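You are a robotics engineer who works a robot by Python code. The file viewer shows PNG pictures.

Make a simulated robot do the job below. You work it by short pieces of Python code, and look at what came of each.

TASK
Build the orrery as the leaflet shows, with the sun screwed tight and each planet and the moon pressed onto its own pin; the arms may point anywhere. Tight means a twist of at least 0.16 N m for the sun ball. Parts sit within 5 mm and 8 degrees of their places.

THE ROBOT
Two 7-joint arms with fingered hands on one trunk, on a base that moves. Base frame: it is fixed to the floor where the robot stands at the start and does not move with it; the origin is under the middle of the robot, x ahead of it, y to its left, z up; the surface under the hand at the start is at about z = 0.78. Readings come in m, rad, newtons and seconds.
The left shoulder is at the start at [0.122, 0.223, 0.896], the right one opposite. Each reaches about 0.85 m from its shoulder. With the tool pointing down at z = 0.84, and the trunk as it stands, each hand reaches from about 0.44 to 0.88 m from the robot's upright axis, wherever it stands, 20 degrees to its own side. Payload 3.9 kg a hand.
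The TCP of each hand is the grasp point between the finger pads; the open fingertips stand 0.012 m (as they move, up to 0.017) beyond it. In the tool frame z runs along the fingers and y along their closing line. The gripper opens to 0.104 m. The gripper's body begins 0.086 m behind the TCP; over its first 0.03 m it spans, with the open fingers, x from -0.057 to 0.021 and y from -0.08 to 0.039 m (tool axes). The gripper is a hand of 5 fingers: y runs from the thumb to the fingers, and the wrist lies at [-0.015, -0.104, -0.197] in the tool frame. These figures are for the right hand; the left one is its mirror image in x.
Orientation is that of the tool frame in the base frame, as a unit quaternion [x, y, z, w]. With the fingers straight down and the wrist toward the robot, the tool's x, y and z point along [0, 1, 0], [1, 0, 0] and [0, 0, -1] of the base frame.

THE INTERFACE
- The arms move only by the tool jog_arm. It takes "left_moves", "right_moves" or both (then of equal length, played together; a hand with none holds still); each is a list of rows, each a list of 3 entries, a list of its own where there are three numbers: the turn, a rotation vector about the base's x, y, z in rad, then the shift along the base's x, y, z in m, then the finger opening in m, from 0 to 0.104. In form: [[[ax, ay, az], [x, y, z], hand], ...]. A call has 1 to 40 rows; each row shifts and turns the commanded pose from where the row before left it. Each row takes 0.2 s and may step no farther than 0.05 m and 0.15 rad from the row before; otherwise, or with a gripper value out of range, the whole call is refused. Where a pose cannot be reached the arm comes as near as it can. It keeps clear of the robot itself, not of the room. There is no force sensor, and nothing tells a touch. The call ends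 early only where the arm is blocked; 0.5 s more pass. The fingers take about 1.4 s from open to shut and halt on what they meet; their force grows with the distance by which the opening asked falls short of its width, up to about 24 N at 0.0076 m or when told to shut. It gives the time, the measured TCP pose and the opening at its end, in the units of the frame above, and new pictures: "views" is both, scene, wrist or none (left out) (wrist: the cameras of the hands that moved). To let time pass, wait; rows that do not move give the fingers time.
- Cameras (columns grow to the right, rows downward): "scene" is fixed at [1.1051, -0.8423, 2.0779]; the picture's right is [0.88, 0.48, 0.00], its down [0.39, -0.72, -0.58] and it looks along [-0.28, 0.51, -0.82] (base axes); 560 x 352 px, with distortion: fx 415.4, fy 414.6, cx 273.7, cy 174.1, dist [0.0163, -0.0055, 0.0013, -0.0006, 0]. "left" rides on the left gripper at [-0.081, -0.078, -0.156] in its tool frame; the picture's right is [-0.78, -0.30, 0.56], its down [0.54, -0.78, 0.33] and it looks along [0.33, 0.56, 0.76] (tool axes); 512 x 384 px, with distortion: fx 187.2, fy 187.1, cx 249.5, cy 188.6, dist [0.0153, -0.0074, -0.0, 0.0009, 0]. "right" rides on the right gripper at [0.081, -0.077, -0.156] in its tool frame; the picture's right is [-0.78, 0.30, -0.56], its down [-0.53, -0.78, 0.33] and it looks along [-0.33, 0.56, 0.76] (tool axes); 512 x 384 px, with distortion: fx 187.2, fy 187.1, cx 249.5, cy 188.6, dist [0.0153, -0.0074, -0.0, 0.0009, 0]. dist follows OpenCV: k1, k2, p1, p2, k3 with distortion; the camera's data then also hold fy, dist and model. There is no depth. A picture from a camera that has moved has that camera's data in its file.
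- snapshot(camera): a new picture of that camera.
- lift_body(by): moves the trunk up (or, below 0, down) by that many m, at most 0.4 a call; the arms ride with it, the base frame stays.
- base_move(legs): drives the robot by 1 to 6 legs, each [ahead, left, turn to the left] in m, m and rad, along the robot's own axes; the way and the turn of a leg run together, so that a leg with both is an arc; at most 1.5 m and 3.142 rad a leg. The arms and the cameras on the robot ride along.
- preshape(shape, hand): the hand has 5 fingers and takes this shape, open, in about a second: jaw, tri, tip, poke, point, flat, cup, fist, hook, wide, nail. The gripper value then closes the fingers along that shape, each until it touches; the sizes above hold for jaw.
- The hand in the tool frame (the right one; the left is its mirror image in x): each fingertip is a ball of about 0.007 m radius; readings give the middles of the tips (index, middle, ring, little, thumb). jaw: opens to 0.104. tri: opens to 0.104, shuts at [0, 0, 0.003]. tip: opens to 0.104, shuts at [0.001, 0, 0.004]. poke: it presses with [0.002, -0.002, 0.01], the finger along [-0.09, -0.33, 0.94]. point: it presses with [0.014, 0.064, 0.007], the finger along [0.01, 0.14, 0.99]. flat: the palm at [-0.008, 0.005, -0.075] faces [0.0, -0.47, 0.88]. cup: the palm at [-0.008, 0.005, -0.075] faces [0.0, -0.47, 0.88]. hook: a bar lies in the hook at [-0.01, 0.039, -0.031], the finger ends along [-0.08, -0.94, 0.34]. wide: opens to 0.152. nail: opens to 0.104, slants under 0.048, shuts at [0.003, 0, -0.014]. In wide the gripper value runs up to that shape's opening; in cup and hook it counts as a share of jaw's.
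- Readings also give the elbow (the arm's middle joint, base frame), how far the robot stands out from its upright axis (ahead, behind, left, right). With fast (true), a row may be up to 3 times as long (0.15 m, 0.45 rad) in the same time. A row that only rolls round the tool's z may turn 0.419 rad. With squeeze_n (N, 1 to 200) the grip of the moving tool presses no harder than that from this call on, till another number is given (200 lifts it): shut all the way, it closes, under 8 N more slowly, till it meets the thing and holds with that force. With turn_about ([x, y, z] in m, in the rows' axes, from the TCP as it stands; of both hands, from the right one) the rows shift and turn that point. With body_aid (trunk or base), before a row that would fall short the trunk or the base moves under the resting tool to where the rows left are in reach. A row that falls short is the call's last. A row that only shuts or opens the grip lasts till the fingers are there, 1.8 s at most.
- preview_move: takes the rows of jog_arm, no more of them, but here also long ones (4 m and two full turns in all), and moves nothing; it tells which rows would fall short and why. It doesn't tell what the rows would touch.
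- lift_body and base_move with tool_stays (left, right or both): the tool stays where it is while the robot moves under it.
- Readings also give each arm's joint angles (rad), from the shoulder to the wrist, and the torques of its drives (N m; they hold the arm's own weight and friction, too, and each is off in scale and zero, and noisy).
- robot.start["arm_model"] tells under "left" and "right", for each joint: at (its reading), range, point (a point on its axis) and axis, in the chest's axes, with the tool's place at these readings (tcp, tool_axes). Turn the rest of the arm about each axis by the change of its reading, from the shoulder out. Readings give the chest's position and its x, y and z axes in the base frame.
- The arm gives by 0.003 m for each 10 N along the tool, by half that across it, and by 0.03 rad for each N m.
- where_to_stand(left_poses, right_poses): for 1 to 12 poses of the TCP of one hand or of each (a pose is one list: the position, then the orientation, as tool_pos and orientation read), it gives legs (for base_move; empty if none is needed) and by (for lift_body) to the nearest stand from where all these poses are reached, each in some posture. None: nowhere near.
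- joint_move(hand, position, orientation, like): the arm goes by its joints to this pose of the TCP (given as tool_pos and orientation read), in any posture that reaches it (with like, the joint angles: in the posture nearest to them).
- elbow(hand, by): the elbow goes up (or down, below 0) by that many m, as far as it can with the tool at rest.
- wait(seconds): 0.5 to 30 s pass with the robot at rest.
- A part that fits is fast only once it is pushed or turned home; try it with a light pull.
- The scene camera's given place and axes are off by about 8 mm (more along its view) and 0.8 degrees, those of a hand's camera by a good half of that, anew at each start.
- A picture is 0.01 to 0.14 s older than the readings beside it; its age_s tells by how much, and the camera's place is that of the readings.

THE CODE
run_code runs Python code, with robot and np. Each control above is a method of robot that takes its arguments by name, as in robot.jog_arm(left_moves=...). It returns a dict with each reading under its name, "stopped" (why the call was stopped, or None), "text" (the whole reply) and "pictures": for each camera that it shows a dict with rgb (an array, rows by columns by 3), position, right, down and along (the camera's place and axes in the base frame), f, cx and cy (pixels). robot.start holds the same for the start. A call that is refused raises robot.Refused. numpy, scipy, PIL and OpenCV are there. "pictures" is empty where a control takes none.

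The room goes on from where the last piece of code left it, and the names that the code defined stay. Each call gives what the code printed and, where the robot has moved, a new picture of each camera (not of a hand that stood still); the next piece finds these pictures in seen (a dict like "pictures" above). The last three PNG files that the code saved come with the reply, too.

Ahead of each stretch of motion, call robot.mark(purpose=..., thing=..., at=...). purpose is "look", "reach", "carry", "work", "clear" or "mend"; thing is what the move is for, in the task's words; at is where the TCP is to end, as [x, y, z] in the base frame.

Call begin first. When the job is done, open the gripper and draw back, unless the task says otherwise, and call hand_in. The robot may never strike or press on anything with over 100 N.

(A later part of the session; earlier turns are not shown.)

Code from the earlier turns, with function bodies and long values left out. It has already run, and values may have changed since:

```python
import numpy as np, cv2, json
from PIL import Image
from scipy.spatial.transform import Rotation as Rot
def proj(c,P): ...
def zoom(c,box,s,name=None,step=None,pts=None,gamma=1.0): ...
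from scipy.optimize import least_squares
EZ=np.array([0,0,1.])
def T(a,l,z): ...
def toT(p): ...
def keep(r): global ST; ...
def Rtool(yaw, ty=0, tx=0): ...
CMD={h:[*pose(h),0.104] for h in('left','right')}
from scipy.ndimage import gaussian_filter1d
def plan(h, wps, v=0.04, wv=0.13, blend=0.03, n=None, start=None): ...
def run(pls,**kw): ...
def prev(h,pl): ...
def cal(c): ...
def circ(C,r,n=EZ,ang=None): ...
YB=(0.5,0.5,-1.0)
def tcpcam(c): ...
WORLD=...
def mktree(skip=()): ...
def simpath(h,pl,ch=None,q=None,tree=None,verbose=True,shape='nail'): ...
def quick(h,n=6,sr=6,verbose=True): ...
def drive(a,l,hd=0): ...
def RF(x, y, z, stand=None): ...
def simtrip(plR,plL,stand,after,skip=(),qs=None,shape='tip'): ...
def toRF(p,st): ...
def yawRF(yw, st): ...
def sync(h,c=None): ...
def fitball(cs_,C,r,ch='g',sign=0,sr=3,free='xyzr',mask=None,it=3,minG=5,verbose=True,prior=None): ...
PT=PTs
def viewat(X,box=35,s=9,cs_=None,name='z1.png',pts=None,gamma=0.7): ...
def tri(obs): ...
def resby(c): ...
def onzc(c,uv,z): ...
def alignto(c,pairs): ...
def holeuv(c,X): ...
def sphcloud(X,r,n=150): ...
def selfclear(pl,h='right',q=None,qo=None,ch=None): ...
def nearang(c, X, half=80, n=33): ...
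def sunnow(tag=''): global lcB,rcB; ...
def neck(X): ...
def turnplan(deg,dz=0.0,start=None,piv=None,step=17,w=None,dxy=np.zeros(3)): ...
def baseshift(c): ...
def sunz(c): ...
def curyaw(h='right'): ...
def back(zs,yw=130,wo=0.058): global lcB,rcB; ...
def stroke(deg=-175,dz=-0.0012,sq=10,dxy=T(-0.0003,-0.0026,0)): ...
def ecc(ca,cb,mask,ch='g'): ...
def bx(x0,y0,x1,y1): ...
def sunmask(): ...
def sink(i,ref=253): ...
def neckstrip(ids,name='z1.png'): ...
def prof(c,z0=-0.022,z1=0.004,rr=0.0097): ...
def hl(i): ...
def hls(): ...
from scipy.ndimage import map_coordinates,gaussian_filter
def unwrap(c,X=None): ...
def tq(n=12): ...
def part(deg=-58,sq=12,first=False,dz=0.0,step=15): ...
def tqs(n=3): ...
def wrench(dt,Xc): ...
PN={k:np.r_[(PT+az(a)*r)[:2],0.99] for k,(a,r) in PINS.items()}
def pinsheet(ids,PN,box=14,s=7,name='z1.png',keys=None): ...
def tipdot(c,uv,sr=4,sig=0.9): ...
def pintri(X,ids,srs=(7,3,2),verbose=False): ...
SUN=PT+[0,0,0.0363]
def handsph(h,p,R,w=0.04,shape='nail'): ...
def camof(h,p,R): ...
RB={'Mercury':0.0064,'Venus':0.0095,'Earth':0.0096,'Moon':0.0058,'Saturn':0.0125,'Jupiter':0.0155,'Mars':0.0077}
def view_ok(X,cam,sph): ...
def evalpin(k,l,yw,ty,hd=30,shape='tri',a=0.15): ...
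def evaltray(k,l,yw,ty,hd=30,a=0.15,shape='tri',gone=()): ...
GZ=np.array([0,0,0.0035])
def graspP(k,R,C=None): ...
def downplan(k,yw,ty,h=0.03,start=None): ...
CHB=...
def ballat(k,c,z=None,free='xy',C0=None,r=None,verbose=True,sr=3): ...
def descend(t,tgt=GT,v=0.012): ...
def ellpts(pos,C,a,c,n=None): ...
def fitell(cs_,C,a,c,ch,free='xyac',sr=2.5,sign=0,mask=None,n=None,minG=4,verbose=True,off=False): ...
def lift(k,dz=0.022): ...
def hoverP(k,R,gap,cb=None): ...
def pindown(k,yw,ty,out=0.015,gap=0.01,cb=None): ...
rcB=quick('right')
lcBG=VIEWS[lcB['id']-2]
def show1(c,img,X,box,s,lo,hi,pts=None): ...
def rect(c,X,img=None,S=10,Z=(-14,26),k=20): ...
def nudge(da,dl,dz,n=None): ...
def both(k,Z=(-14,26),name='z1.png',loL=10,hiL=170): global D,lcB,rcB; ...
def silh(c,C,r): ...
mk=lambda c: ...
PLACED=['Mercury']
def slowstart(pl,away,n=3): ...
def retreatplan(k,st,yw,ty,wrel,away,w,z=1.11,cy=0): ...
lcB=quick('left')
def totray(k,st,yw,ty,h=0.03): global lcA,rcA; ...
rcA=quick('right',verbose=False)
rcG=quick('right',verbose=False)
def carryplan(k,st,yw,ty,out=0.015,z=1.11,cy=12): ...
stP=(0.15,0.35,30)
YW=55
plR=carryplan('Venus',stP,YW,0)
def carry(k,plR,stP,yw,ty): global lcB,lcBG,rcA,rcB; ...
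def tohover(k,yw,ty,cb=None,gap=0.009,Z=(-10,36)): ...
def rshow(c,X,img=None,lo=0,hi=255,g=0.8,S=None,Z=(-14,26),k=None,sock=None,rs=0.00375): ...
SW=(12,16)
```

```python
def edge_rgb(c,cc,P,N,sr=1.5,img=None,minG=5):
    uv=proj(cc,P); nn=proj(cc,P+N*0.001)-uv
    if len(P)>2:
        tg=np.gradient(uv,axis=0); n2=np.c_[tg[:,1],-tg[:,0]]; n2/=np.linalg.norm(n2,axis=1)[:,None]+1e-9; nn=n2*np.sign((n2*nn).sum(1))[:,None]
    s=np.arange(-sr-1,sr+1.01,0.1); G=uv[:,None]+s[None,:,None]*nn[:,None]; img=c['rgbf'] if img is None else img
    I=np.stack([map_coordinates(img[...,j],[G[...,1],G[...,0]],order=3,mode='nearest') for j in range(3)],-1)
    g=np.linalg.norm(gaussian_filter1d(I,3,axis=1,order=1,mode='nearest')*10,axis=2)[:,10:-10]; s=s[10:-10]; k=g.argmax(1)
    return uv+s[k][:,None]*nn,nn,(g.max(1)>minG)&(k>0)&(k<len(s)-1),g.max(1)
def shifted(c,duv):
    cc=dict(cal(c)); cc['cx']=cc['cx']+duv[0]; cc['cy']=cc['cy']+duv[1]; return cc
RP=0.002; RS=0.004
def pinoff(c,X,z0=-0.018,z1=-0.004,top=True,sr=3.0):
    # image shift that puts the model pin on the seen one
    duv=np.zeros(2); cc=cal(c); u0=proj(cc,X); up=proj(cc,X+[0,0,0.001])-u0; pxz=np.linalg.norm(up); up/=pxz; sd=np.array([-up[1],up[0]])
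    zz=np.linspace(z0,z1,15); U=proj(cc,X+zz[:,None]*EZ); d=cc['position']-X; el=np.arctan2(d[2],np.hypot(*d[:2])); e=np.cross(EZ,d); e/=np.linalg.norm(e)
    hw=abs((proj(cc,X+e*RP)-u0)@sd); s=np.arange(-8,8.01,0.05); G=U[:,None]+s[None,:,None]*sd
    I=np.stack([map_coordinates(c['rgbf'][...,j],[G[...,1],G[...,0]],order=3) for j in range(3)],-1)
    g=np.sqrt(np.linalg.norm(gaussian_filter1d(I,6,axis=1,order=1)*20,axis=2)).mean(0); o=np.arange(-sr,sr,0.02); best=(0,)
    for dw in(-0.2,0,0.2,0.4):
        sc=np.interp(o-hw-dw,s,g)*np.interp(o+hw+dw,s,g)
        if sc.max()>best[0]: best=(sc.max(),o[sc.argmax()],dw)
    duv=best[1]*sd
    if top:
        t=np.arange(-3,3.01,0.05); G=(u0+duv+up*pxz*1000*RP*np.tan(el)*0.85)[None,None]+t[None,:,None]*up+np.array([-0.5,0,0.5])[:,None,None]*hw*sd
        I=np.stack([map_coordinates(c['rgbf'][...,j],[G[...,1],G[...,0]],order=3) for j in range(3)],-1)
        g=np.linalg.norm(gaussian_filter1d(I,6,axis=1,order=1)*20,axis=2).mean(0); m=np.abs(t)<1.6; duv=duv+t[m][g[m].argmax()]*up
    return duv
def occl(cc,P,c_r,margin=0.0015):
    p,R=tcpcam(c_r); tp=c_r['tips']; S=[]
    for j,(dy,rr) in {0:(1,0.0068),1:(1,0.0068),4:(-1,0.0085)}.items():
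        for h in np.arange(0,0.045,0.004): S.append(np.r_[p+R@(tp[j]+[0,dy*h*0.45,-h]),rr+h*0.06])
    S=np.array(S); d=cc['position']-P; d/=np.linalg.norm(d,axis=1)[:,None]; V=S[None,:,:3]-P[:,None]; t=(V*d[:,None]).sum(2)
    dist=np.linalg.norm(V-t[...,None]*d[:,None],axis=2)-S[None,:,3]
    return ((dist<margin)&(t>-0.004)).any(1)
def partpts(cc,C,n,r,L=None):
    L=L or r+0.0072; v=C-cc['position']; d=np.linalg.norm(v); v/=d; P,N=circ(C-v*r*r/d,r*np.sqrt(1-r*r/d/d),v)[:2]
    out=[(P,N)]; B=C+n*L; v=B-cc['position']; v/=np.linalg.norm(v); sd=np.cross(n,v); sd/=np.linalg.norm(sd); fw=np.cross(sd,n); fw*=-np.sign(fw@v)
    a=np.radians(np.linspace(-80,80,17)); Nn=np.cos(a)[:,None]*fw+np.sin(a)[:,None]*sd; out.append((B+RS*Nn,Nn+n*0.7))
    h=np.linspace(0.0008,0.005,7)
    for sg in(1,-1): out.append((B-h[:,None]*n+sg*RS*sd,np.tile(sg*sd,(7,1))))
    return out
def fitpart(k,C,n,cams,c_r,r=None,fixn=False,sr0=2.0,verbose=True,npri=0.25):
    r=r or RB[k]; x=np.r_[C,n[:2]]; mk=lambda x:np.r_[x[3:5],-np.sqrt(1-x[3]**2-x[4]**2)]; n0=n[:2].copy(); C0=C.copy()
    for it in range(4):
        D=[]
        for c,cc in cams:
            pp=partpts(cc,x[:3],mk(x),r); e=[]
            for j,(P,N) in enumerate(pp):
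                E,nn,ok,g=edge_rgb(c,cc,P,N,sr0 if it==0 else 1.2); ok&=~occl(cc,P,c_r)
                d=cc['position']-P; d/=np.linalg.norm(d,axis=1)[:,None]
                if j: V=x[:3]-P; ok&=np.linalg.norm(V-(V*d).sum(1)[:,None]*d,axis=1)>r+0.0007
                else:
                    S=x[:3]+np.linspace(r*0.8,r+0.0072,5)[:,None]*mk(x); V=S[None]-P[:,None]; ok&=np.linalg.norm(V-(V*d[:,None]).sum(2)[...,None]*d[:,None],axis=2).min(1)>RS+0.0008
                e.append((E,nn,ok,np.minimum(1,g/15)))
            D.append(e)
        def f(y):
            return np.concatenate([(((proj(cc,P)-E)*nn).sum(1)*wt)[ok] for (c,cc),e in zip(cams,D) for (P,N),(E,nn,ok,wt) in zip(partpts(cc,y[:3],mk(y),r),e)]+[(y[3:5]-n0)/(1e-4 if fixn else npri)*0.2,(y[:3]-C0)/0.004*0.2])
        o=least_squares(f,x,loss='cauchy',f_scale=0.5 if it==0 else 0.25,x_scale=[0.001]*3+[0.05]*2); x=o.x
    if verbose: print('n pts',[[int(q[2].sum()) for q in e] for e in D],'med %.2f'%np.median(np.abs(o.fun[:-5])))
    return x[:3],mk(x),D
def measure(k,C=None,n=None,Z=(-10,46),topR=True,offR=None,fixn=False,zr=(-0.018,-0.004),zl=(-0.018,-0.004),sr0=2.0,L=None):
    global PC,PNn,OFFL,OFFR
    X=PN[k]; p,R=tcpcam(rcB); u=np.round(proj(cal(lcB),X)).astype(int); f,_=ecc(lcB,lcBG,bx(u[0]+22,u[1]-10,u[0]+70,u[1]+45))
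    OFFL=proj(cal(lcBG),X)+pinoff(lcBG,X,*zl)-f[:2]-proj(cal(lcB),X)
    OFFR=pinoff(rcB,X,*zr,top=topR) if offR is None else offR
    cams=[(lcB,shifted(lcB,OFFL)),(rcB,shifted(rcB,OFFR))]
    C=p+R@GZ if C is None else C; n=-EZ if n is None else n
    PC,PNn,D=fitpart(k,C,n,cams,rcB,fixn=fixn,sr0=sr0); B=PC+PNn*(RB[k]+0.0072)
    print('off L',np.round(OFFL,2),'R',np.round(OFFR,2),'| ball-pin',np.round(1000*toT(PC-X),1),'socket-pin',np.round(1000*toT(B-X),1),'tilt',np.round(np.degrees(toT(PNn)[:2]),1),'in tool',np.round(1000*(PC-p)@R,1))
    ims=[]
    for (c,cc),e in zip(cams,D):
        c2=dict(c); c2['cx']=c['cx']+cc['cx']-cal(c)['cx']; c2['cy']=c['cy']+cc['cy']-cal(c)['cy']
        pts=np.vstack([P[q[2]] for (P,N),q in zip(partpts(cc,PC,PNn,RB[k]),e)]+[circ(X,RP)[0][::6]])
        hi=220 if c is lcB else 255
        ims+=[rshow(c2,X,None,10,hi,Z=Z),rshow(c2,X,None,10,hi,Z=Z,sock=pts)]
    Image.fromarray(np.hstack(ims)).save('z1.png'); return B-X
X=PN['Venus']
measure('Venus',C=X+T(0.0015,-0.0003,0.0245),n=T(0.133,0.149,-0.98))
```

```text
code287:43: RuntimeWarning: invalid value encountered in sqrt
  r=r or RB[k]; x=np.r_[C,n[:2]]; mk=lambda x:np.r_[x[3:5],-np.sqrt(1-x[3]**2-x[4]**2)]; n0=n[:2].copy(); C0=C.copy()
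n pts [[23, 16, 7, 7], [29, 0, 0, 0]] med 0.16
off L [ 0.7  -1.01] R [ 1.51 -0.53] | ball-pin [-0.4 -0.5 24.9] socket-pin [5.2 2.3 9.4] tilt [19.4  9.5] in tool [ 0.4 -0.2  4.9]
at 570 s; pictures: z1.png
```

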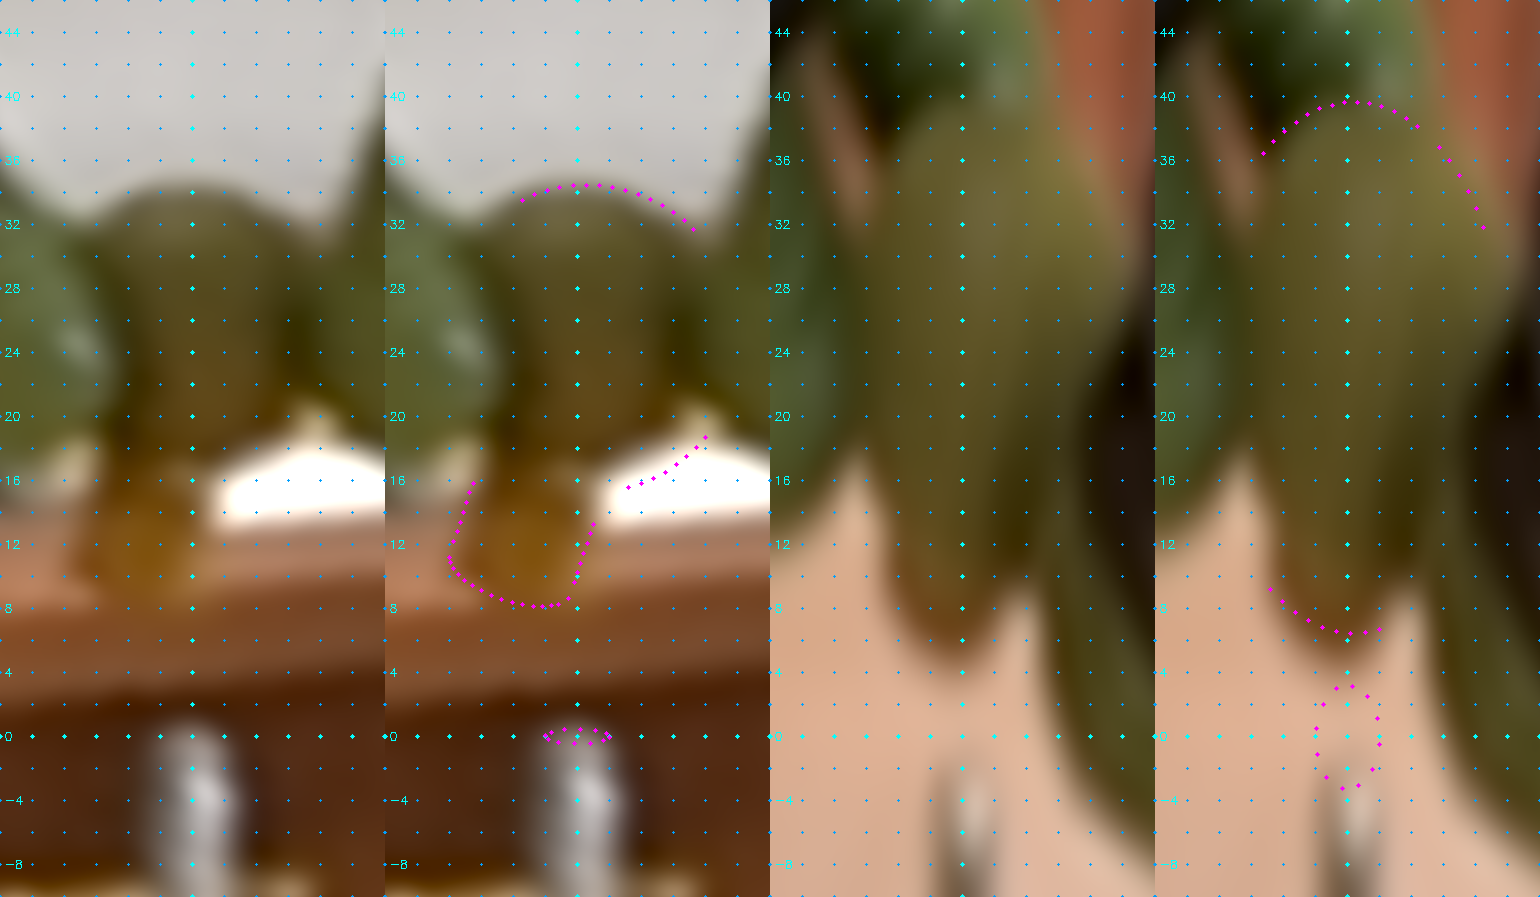

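```python
def offR(k,zt,zr=(-0.018,-0.004)):
    X=PN[k]; cc=cal(rcB); return pinoff(rcB,X,*zr,top=False)+proj(cc,X+[0,0,zt*0.001])-proj(cc,X)
print(tipdot(rcB,proj(cal(rcB),X),3),proj(cal(rcB),X),proj(cal(rcB),X+[0,0,0.001]))
measure('Venus',C=X+T(0.0015,-0.0003,0.0245),n=T(0.133,0.149,-0.98),offR=offR('Venus',-0.7))
```

```text
(array([237.85, 228.35]), np.float64(26.117789418427027)) [235.133  227.1371] [235.5691 226.9763]
n pts [[23, 17, 7, 7], [7, 7, 0, 0]] med 0.12
off L [ 0.7  -1.01] R [-0.3   0.13] | ball-pin [ 2.  -0.5 24.9] socket-pin [4.4 2.4 8.7] tilt [8.5 9.8] in tool [-1.6  1.2  4.9]
at 570 s; pictures: z1.png
```

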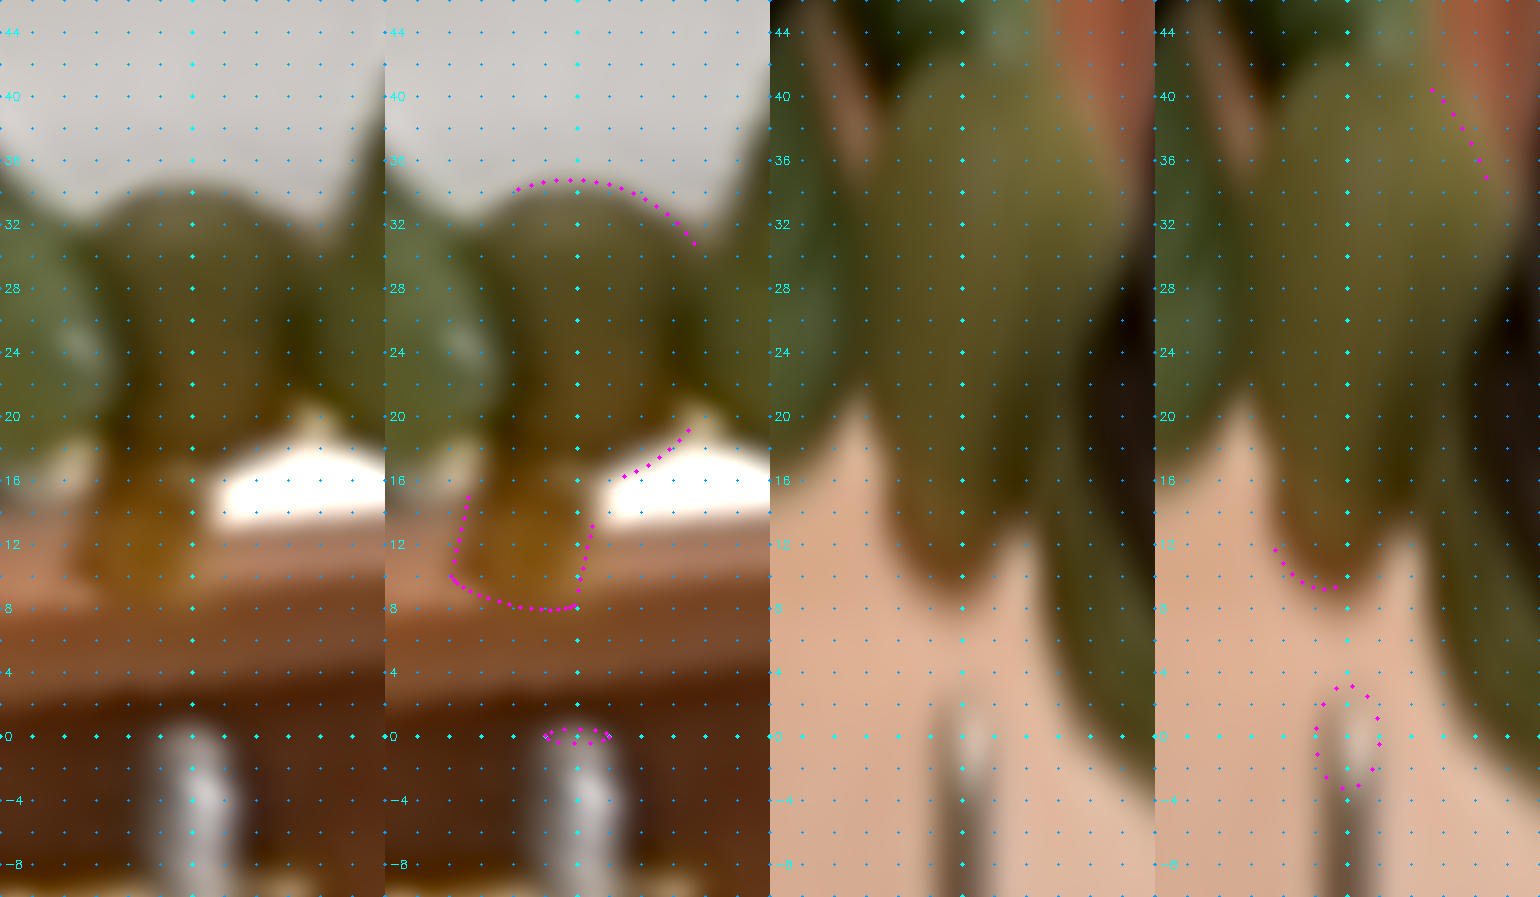

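```python
def upright(k,gap,gain=1.0,n=4,dry=False,dxy=(0,0)):
    global PC,PNn
    p,R,w=CMD['right']; pc,Rc=tcpcam(rcB); X=PN[k]
    rv=np.cross(PNn,-EZ); rv=rv/np.linalg.norm(rv)*np.arcsin(np.linalg.norm(rv))*gain if gain else np.zeros(3)
    cb=(PC-pc)@Rc; c0=p+R@cb; n1=Rot.from_rotvec(rv).apply(PNn); L=RB[k]+0.0072
    d=(X+[0,0,gap]+T(dxy[0],dxy[1],0)*0.001-n1*L)-PC; pl=[]
    for s in np.arange(1,n+1)/n:
        s1=min(1,s*n/(n-0.7)); Rn=Rot.from_rotvec(rv*s1).as_matrix()@R; pl.append((c0+np.r_[d[:2]*s1,d[2]*s]-Rn@cb,Rn,w))
    print('move',np.round(1000*toT(d),1),'turn',np.round(np.degrees(toT(rv)),1))
    if dry:
        pe,Re,_=pl[-1]; simpath('right',pl+[(pe-[0,0,gap+0.01],Re,2*RB[k]+0.008)],tree=mktree(('pin'+k,)),shape='tri'); return
    r=run({'right':pl}); print('tq',ST['right_joint torques']); PC=PC+d; PNn=n1; return r
upright('Venus',0.004,0.95,dry=True)
```

```text
move [-2.1  0.3 -4.2] turn [-9.4  8.1  0. ]
sim right 5 err 0.0001 lim 0.77(j6) tips:7 curl:45 thenar:61 body:38 [ 1.56  0.53 -1.52  1.44  1.35 -1.22  0.52] [0.604 0.187 1.2  ]
at 570 s; pictures: none, as the robot has not moved
```

```python
occl.__defaults__=(0.0003,)
rcH=rcB; OFFR_H=OFFR.copy()
upright('Venus',0.004,0.95); both('Venus',Z=(-10,46),name='z2.png')
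measure('Venus',C=PC,n=PNn,offR=offR('Venus',-0.7),Z=(-14,42))
```

```text
move [-2.1  0.3 -4.2] turn [-9.4  8.1  0. ]
right T [0.6816 0.5465 1.0102] err mm [1.6 2.  1.4] rot [ 0.001 -0.003  0.001] w 0.007 J [1.576, 0.531, -1.496, 1.452, 1.358, -1.25, 0.524] elb [0.604 0.185 1.206]
["right joints allow a turn about the tool's z of: [2.094, -1.396]"]
t 570.9 chest [0.2072, 0.2984, 1.2089]
tq [22.92, 0.62, 9.26, 0.71, 0.01, 0.38, 0.02]
tips [[9.3, 8.5, 4.2], [-8.7, 10.8, 3.4], [-0.4, -15.4, 4.2]] ball-pin [-2.1  1.6 22.6] cmd [-2.8  1.9 21.5]
az 155.4 el 13.0 d 0.377 e [-0.42 -0.91  0.  ]
az 173.3 el 64.9 d 0.219 e [-0.12 -0.99  0.  ]
n pts [[21, 15, 3, 7], [16, 13, 0, 0]] med 0.11
off L [ 0.74 -0.93] R [-0.27 -0.31] | ball-pin [ 1.   0.8 20.4] socket-pin [-0.8  0.5  3.8] tilt [-6.1 -0.9] in tool [-3.1  1.5  5.3]
at 571 s; pictures: scene, right, z2.png, z1.png
```

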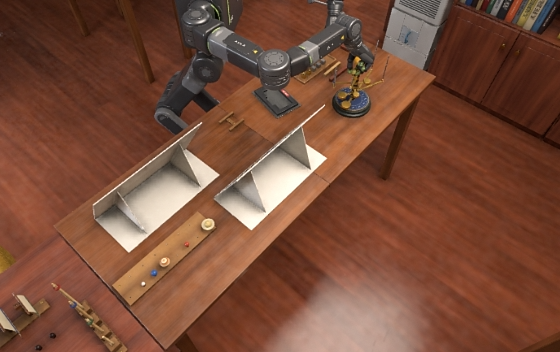

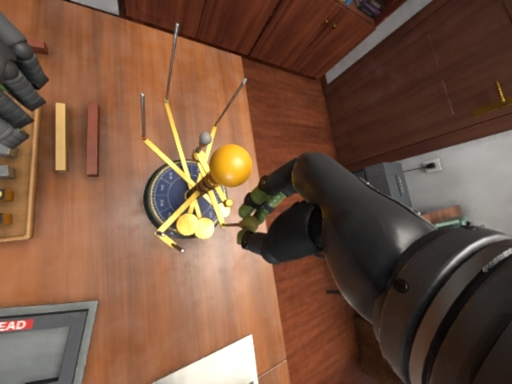

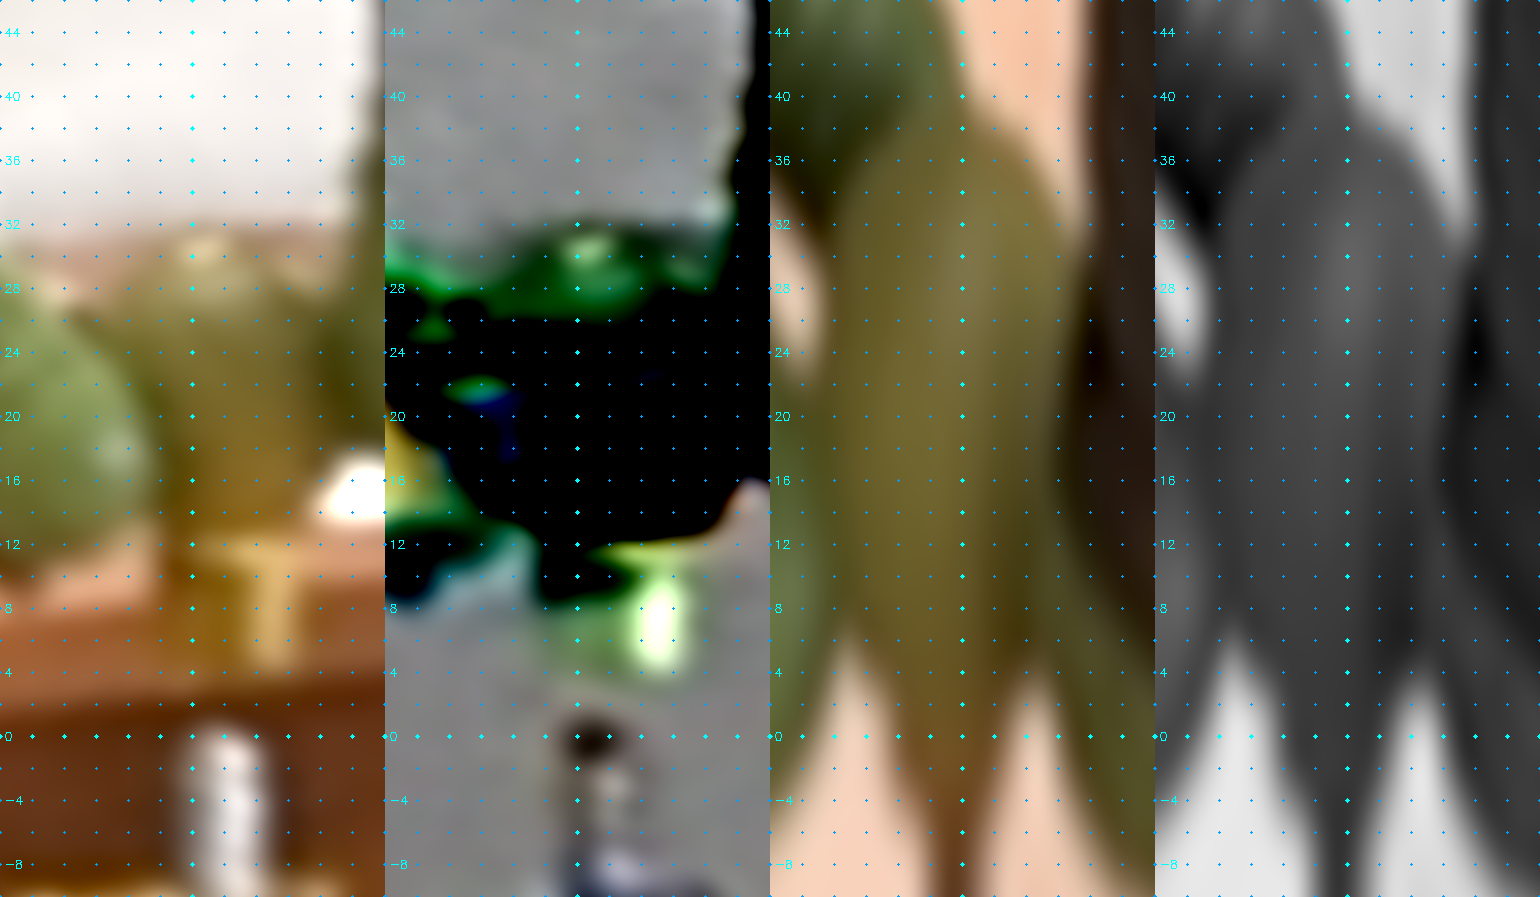

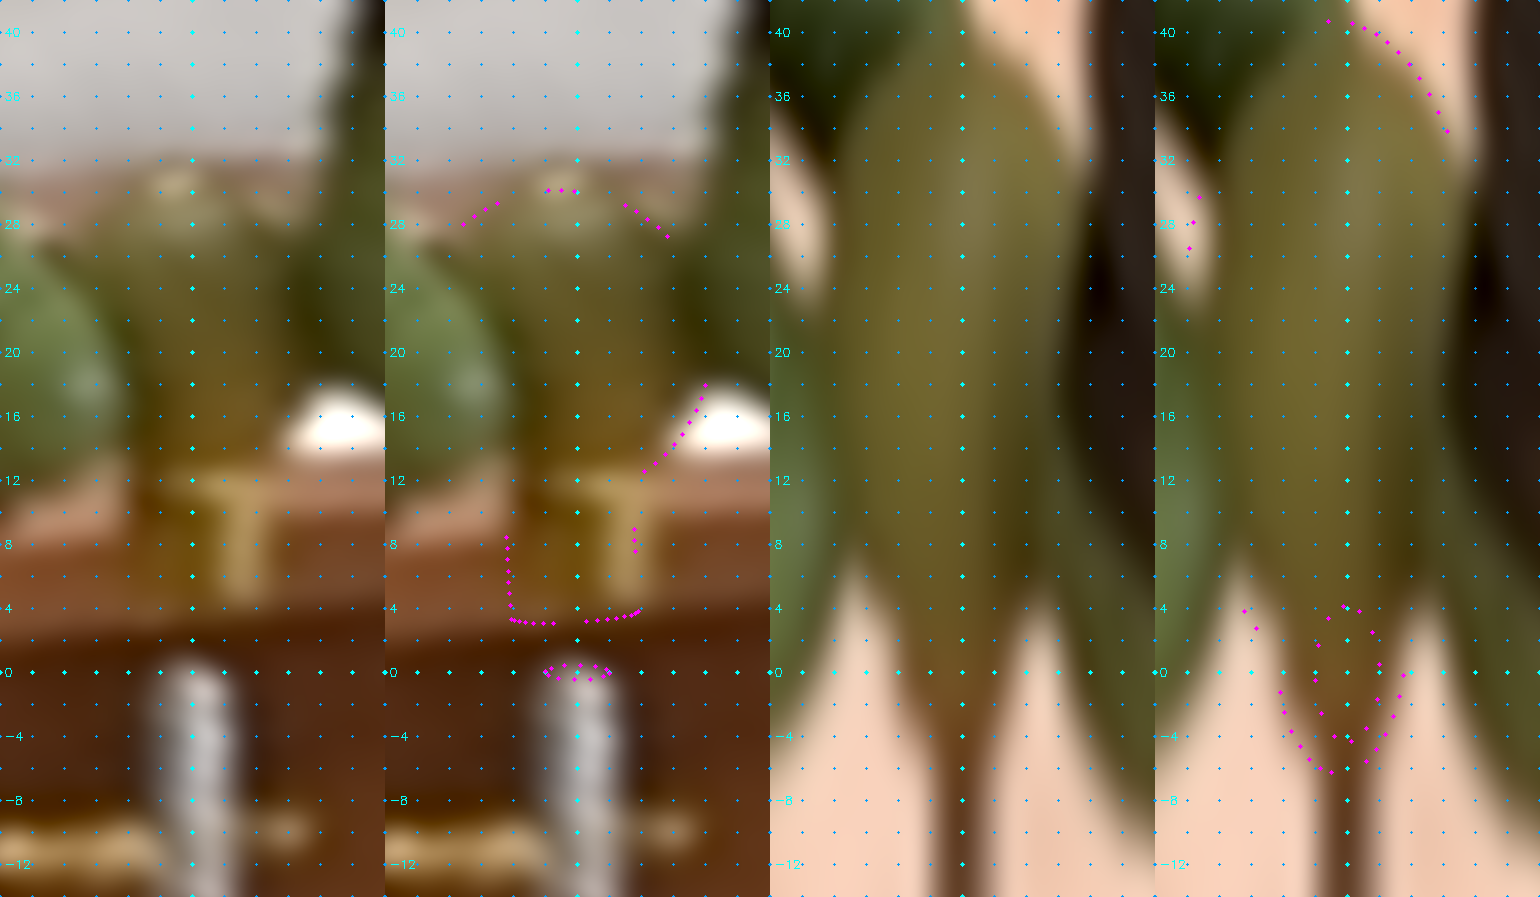

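```python
def withoff(c,duv):
    c2=dict(c); c2['cx']=c['cx']+duv[0]; c2['cy']=c['cy']+duv[1]; return c2
def collar(k,pairs,z0=-66,z1=-30,name='z1.png'):
    X=PN[k]; ims=[]
    for c,duv in pairs:
        ims.append(rshow(withoff(c,duv),X,None,40,255,1.2,Z=(z0,z1),k=20,S=10))
    Image.fromarray(np.hstack(ims)).save(name)
collar('Venus',[(lcB,OFFL),(rcH,OFFR_H),(rcB,OFFR)],-72,-30)
```

```text
at 571 s; pictures: z1.png
```

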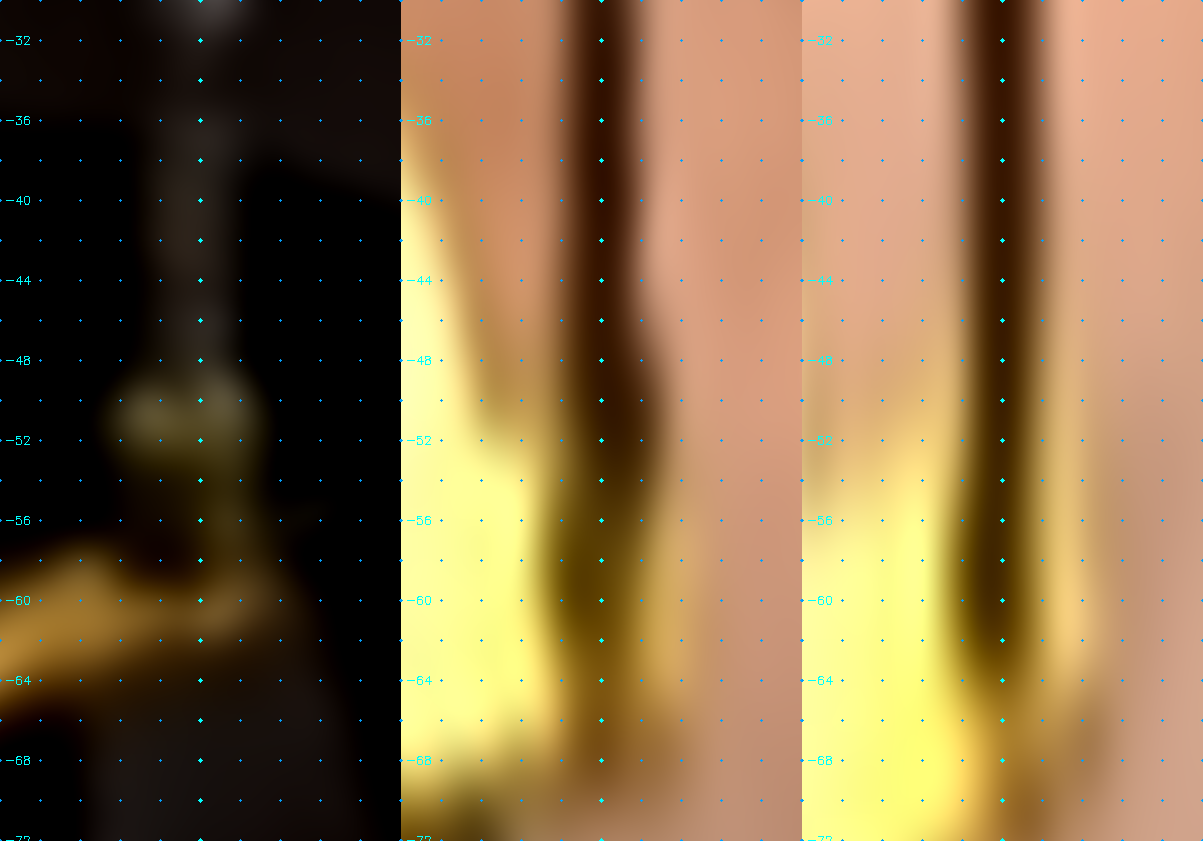

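```python
def nearres(c,k):
    cc=cal(c); out={}
    for j,X in PN.items():
        if j==k: continue
        if j in PLACED:
            C0=X+[0,0,RB[j]+0.0003]; uv=proj(cc,C0)
            if not(15<uv[0]<497 and 15<uv[1]<369): continue
            C,_=fitball([c],C0,RB[j],ch=CHB[j],free='xy',verbose=False); out[j]=C-C0
        else:
            o=tipdot(c,proj(cc,X),3)
            if o: out[j]=onzc(c,o[0],X[2])-X
    C,_=fitball([c],SUN,0.0217,ch=YB,free='xy',verbose=False); out['sun']=C-SUN
    return out
def carryoff(k,cH,offH,c):
    a=nearres(cH,k); b=nearres(c,k); X=PN[k]; XH=onzc(cH,proj(cal(cH),X)+offH,X[2]); ds=[];ws=[]
    for j in a:
        if j in b:
            d=b[j]-a[j]; dist=np.linalg.norm(((SUN if j=='sun' else PN[j])-X)[:2]); print('  ',j,np.round(1000*toT(d)[:2],1),'at %.2f'%dist,end=''); ds.append(d); ws.append(1/dist)
    ds=np.array(ds); m=np.median(ds,0); ws=np.array(ws)/(1+(np.linalg.norm(ds-m,axis=1)/0.0006)**2); d=(ds*ws[:,None]).sum(0)/ws.sum(); print(' ->',np.round(1000*toT(d)[:2],2))
    Xn=XH+d; o=proj(cal(c),Xn)-proj(cal(c),X); up=proj(cal(c),X+[0,0,0.001])-proj(cal(c),X); lat=pinoff(c,X,top=False,z0=-0.024,z1=-0.010); u=up/np.linalg.norm(up)
    print('   along z-equivalent %.1f mm; lateral by landmarks'%(o@up/(up@up)),np.round(o-(o@u)*u,2),'by shaft',np.round(lat,2)); return lat+(o@u)*u
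oR=carryoff('Venus',rcH,OFFR_H,rcB)
```

```text
Saturn [ 1.7 -0.5] at 0.25   Jupiter [-1.1 -3.8] at 0.20   Mars [1.3 1.1] at 0.17   Earth [0.6 1.4] at 0.08   Moon [0.6 1. ] at 0.07   Mercury [0.5 0.6] at 0.10   sun [0.8 0.7] at 0.06 -> [0.7  0.85]
   along z-equivalent 0.4 mm; lateral by landmarks [-0.02 -0.7 ] by shaft [-0.01 -0.42]
at 571 s; pictures: none, as the robot has not moved
```

```python
def enter(da,dl,dz):
    p,R,w=CMD['right']; d=T(da,dl,0)*0.001
    r=run({'right':[(p+d-[0,0,z*0.001],R,w) for z in (dz*0.22,dz*0.5,dz*0.77,dz)]}); print('tq',ST['right_joint torques'])
enter(1.0,-0.5,5.6); both('Venus',Z=(-14,42))
```

```text
right T [0.6841 0.5426 1.0045] err mm [ 3.  -1.4  1.3] rot [ 0.001 -0.003  0.001] w 0.0071 J [1.566, 0.534, -1.497, 1.449, 1.351, -1.239, 0.518] elb [0.604 0.184 1.207]
["right joints allow a turn about the tool's z of: [2.094, -1.396]"]
t 572.1 chest [0.2071, 0.2983, 1.2089]
tq [22.86, -0.28, 9.45, 0.29, -0.08, 0.37, 0.09]
tips [[9.3, 8.5, 4.2], [-8.7, 10.8, 3.4], [-0.4, -15.4, 4.2]] ball-pin [-0.8 -0.4 15.9] cmd [-1.8  1.4 15.9]
az 155.4 el 13.0 d 0.377 e [-0.42 -0.91  0.  ]
az 173.8 el 64.4 d 0.212 e [-0.11 -0.99  0.  ]
at 572 s; pictures: scene, right, z1.png
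```

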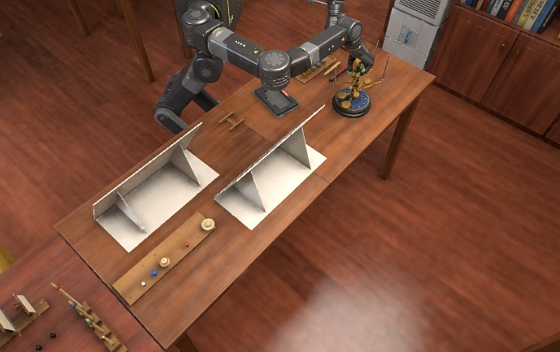

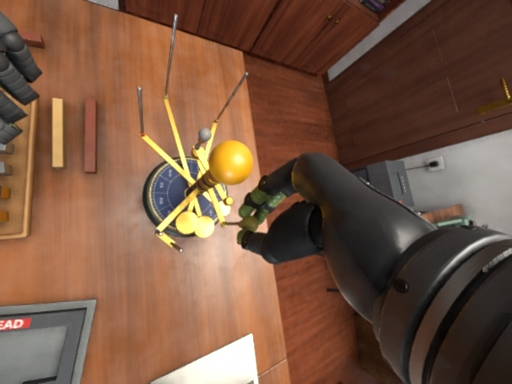

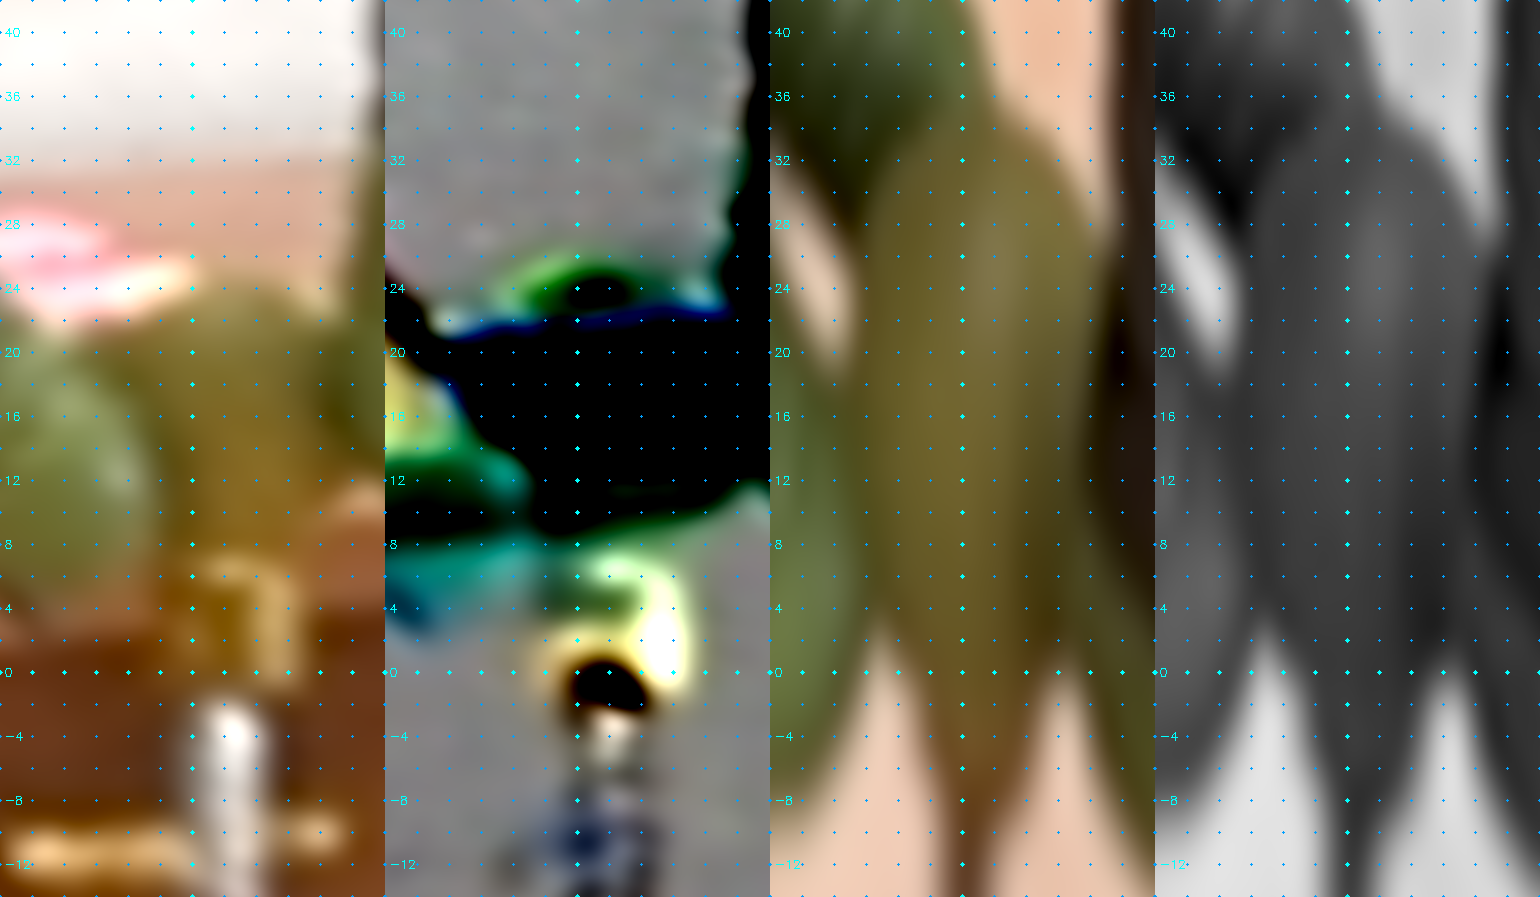

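```python
robot.mark(purpose='work',thing='Venus',at=[float(x) for x in CMD['right'][0]-[0,0,0.011]])
def pressview(k,cs_,Z=(-64,26),name='z1.png'):
    Image.fromarray(np.hstack([rshow(c,PN[k],None,10,190,S=16,Z=Z,k=10) for c in cs_])).save(name)
PV=[lcBG,lcB]
nudge(0,0,-6.5,n=4); both('Venus',Z=(-18,38),name='z2.png'); PV.append(lcB); pressview('Venus',PV)
```

```text
right T [0.6827 0.542  0.9983] err mm [ 1.7 -2.1  1.6] rot [ 0.001 -0.003  0.001] w 0.0072 J [1.557, 0.536, -1.501, 1.452, 1.342, -1.232, 0.522] elb [0.604 0.182 1.201]
["right joints allow a turn about the tool's z of: [2.094, -1.396]"]
t 573.2 chest [0.2071, 0.2984, 1.2089]
tq [22.34, -0.11, 9.19, 0.72, -0.14, 0.4, 0.07]
tips [[9.3, 8.5, 4.2], [-8.7, 10.8, 3.4], [-1.2, -14.6, 3.4]] ball-pin [-1.1 -0.3 10.9] cmd [-1.8  1.4  9.4]
az 155.4 el 13.0 d 0.378 e [-0.42 -0.91  0.  ]
az 173.8 el 63.8 d 0.208 e [-0.11 -0.99  0.  ]
at 573 s; pictures: scene, right, z2.png, z1.png
```

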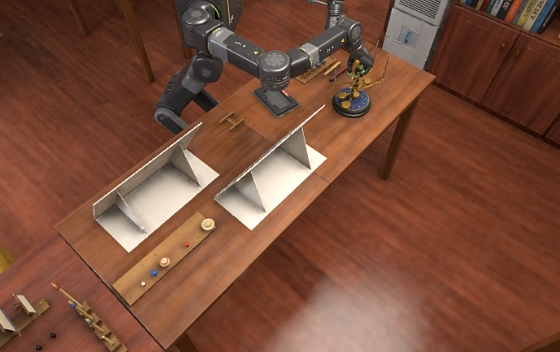

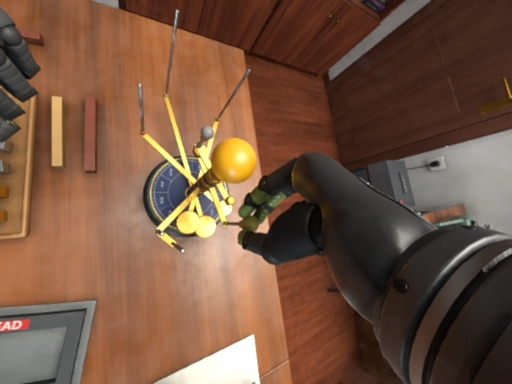

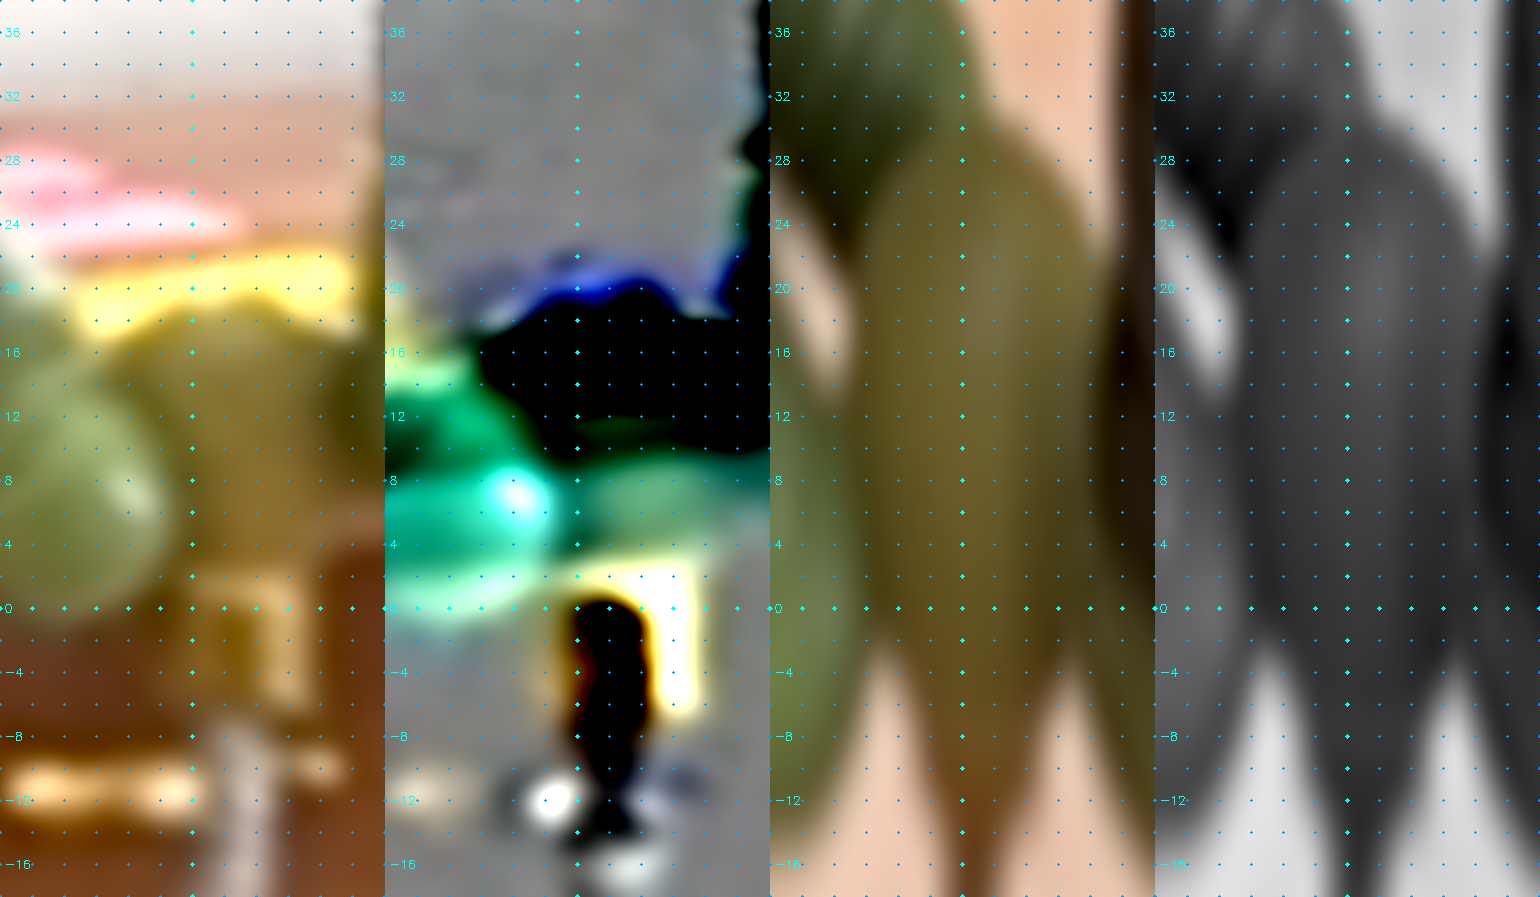

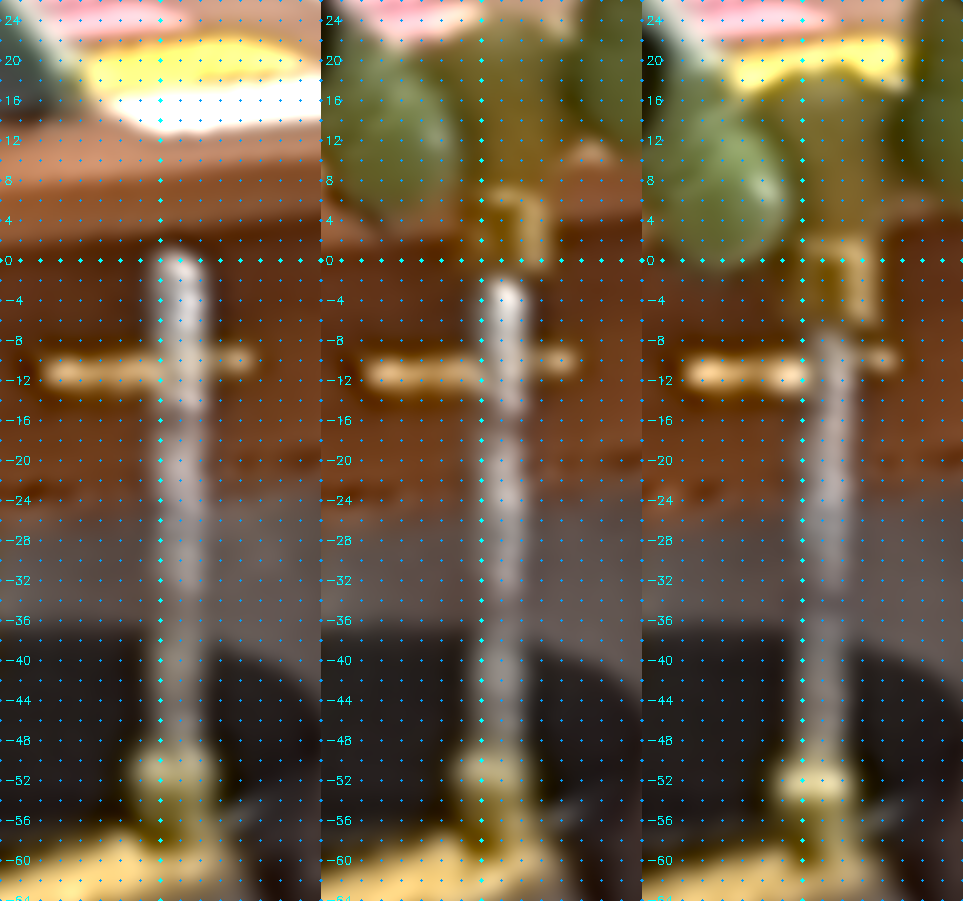

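```python
nudge(0,0,-5.5,n=3); both('Venus',Z=(-18,38),name='z2.png'); PV.append(lcB); pressview('Venus',PV)
```

```text
right T [0.6832 0.5421 0.9939] err mm [ 2.1 -2.   2.7] rot [ 0.001 -0.003 -0.001] w 0.0082 J [1.548, 0.534, -1.503, 1.447, 1.337, -1.223, 0.52] elb [0.606 0.181 1.202]
["right joints allow a turn about the tool's z of: [2.094, -1.396]"]
t 574.2 chest [0.2067, 0.2981, 1.2089]
tq [20.32, -0.5, 8.21, 0.14, -0.07, 0.39, 0.05]
tips [[9.3, 8.5, 4.2], [-8.7, 10.8, 3.4], [-1.2, -14.6, 3.4]] ball-pin [-0.8 -0.7  6.2] cmd [-1.8  1.4  3.9]
az 155.5 el 13.0 d 0.378 e [-0.42 -0.91  0.  ]
az 174.6 el 63.2 d 0.204 e [-0.09 -1.    0.  ]
at 574 s; pictures: scene, right, z2.png, z1.png
```

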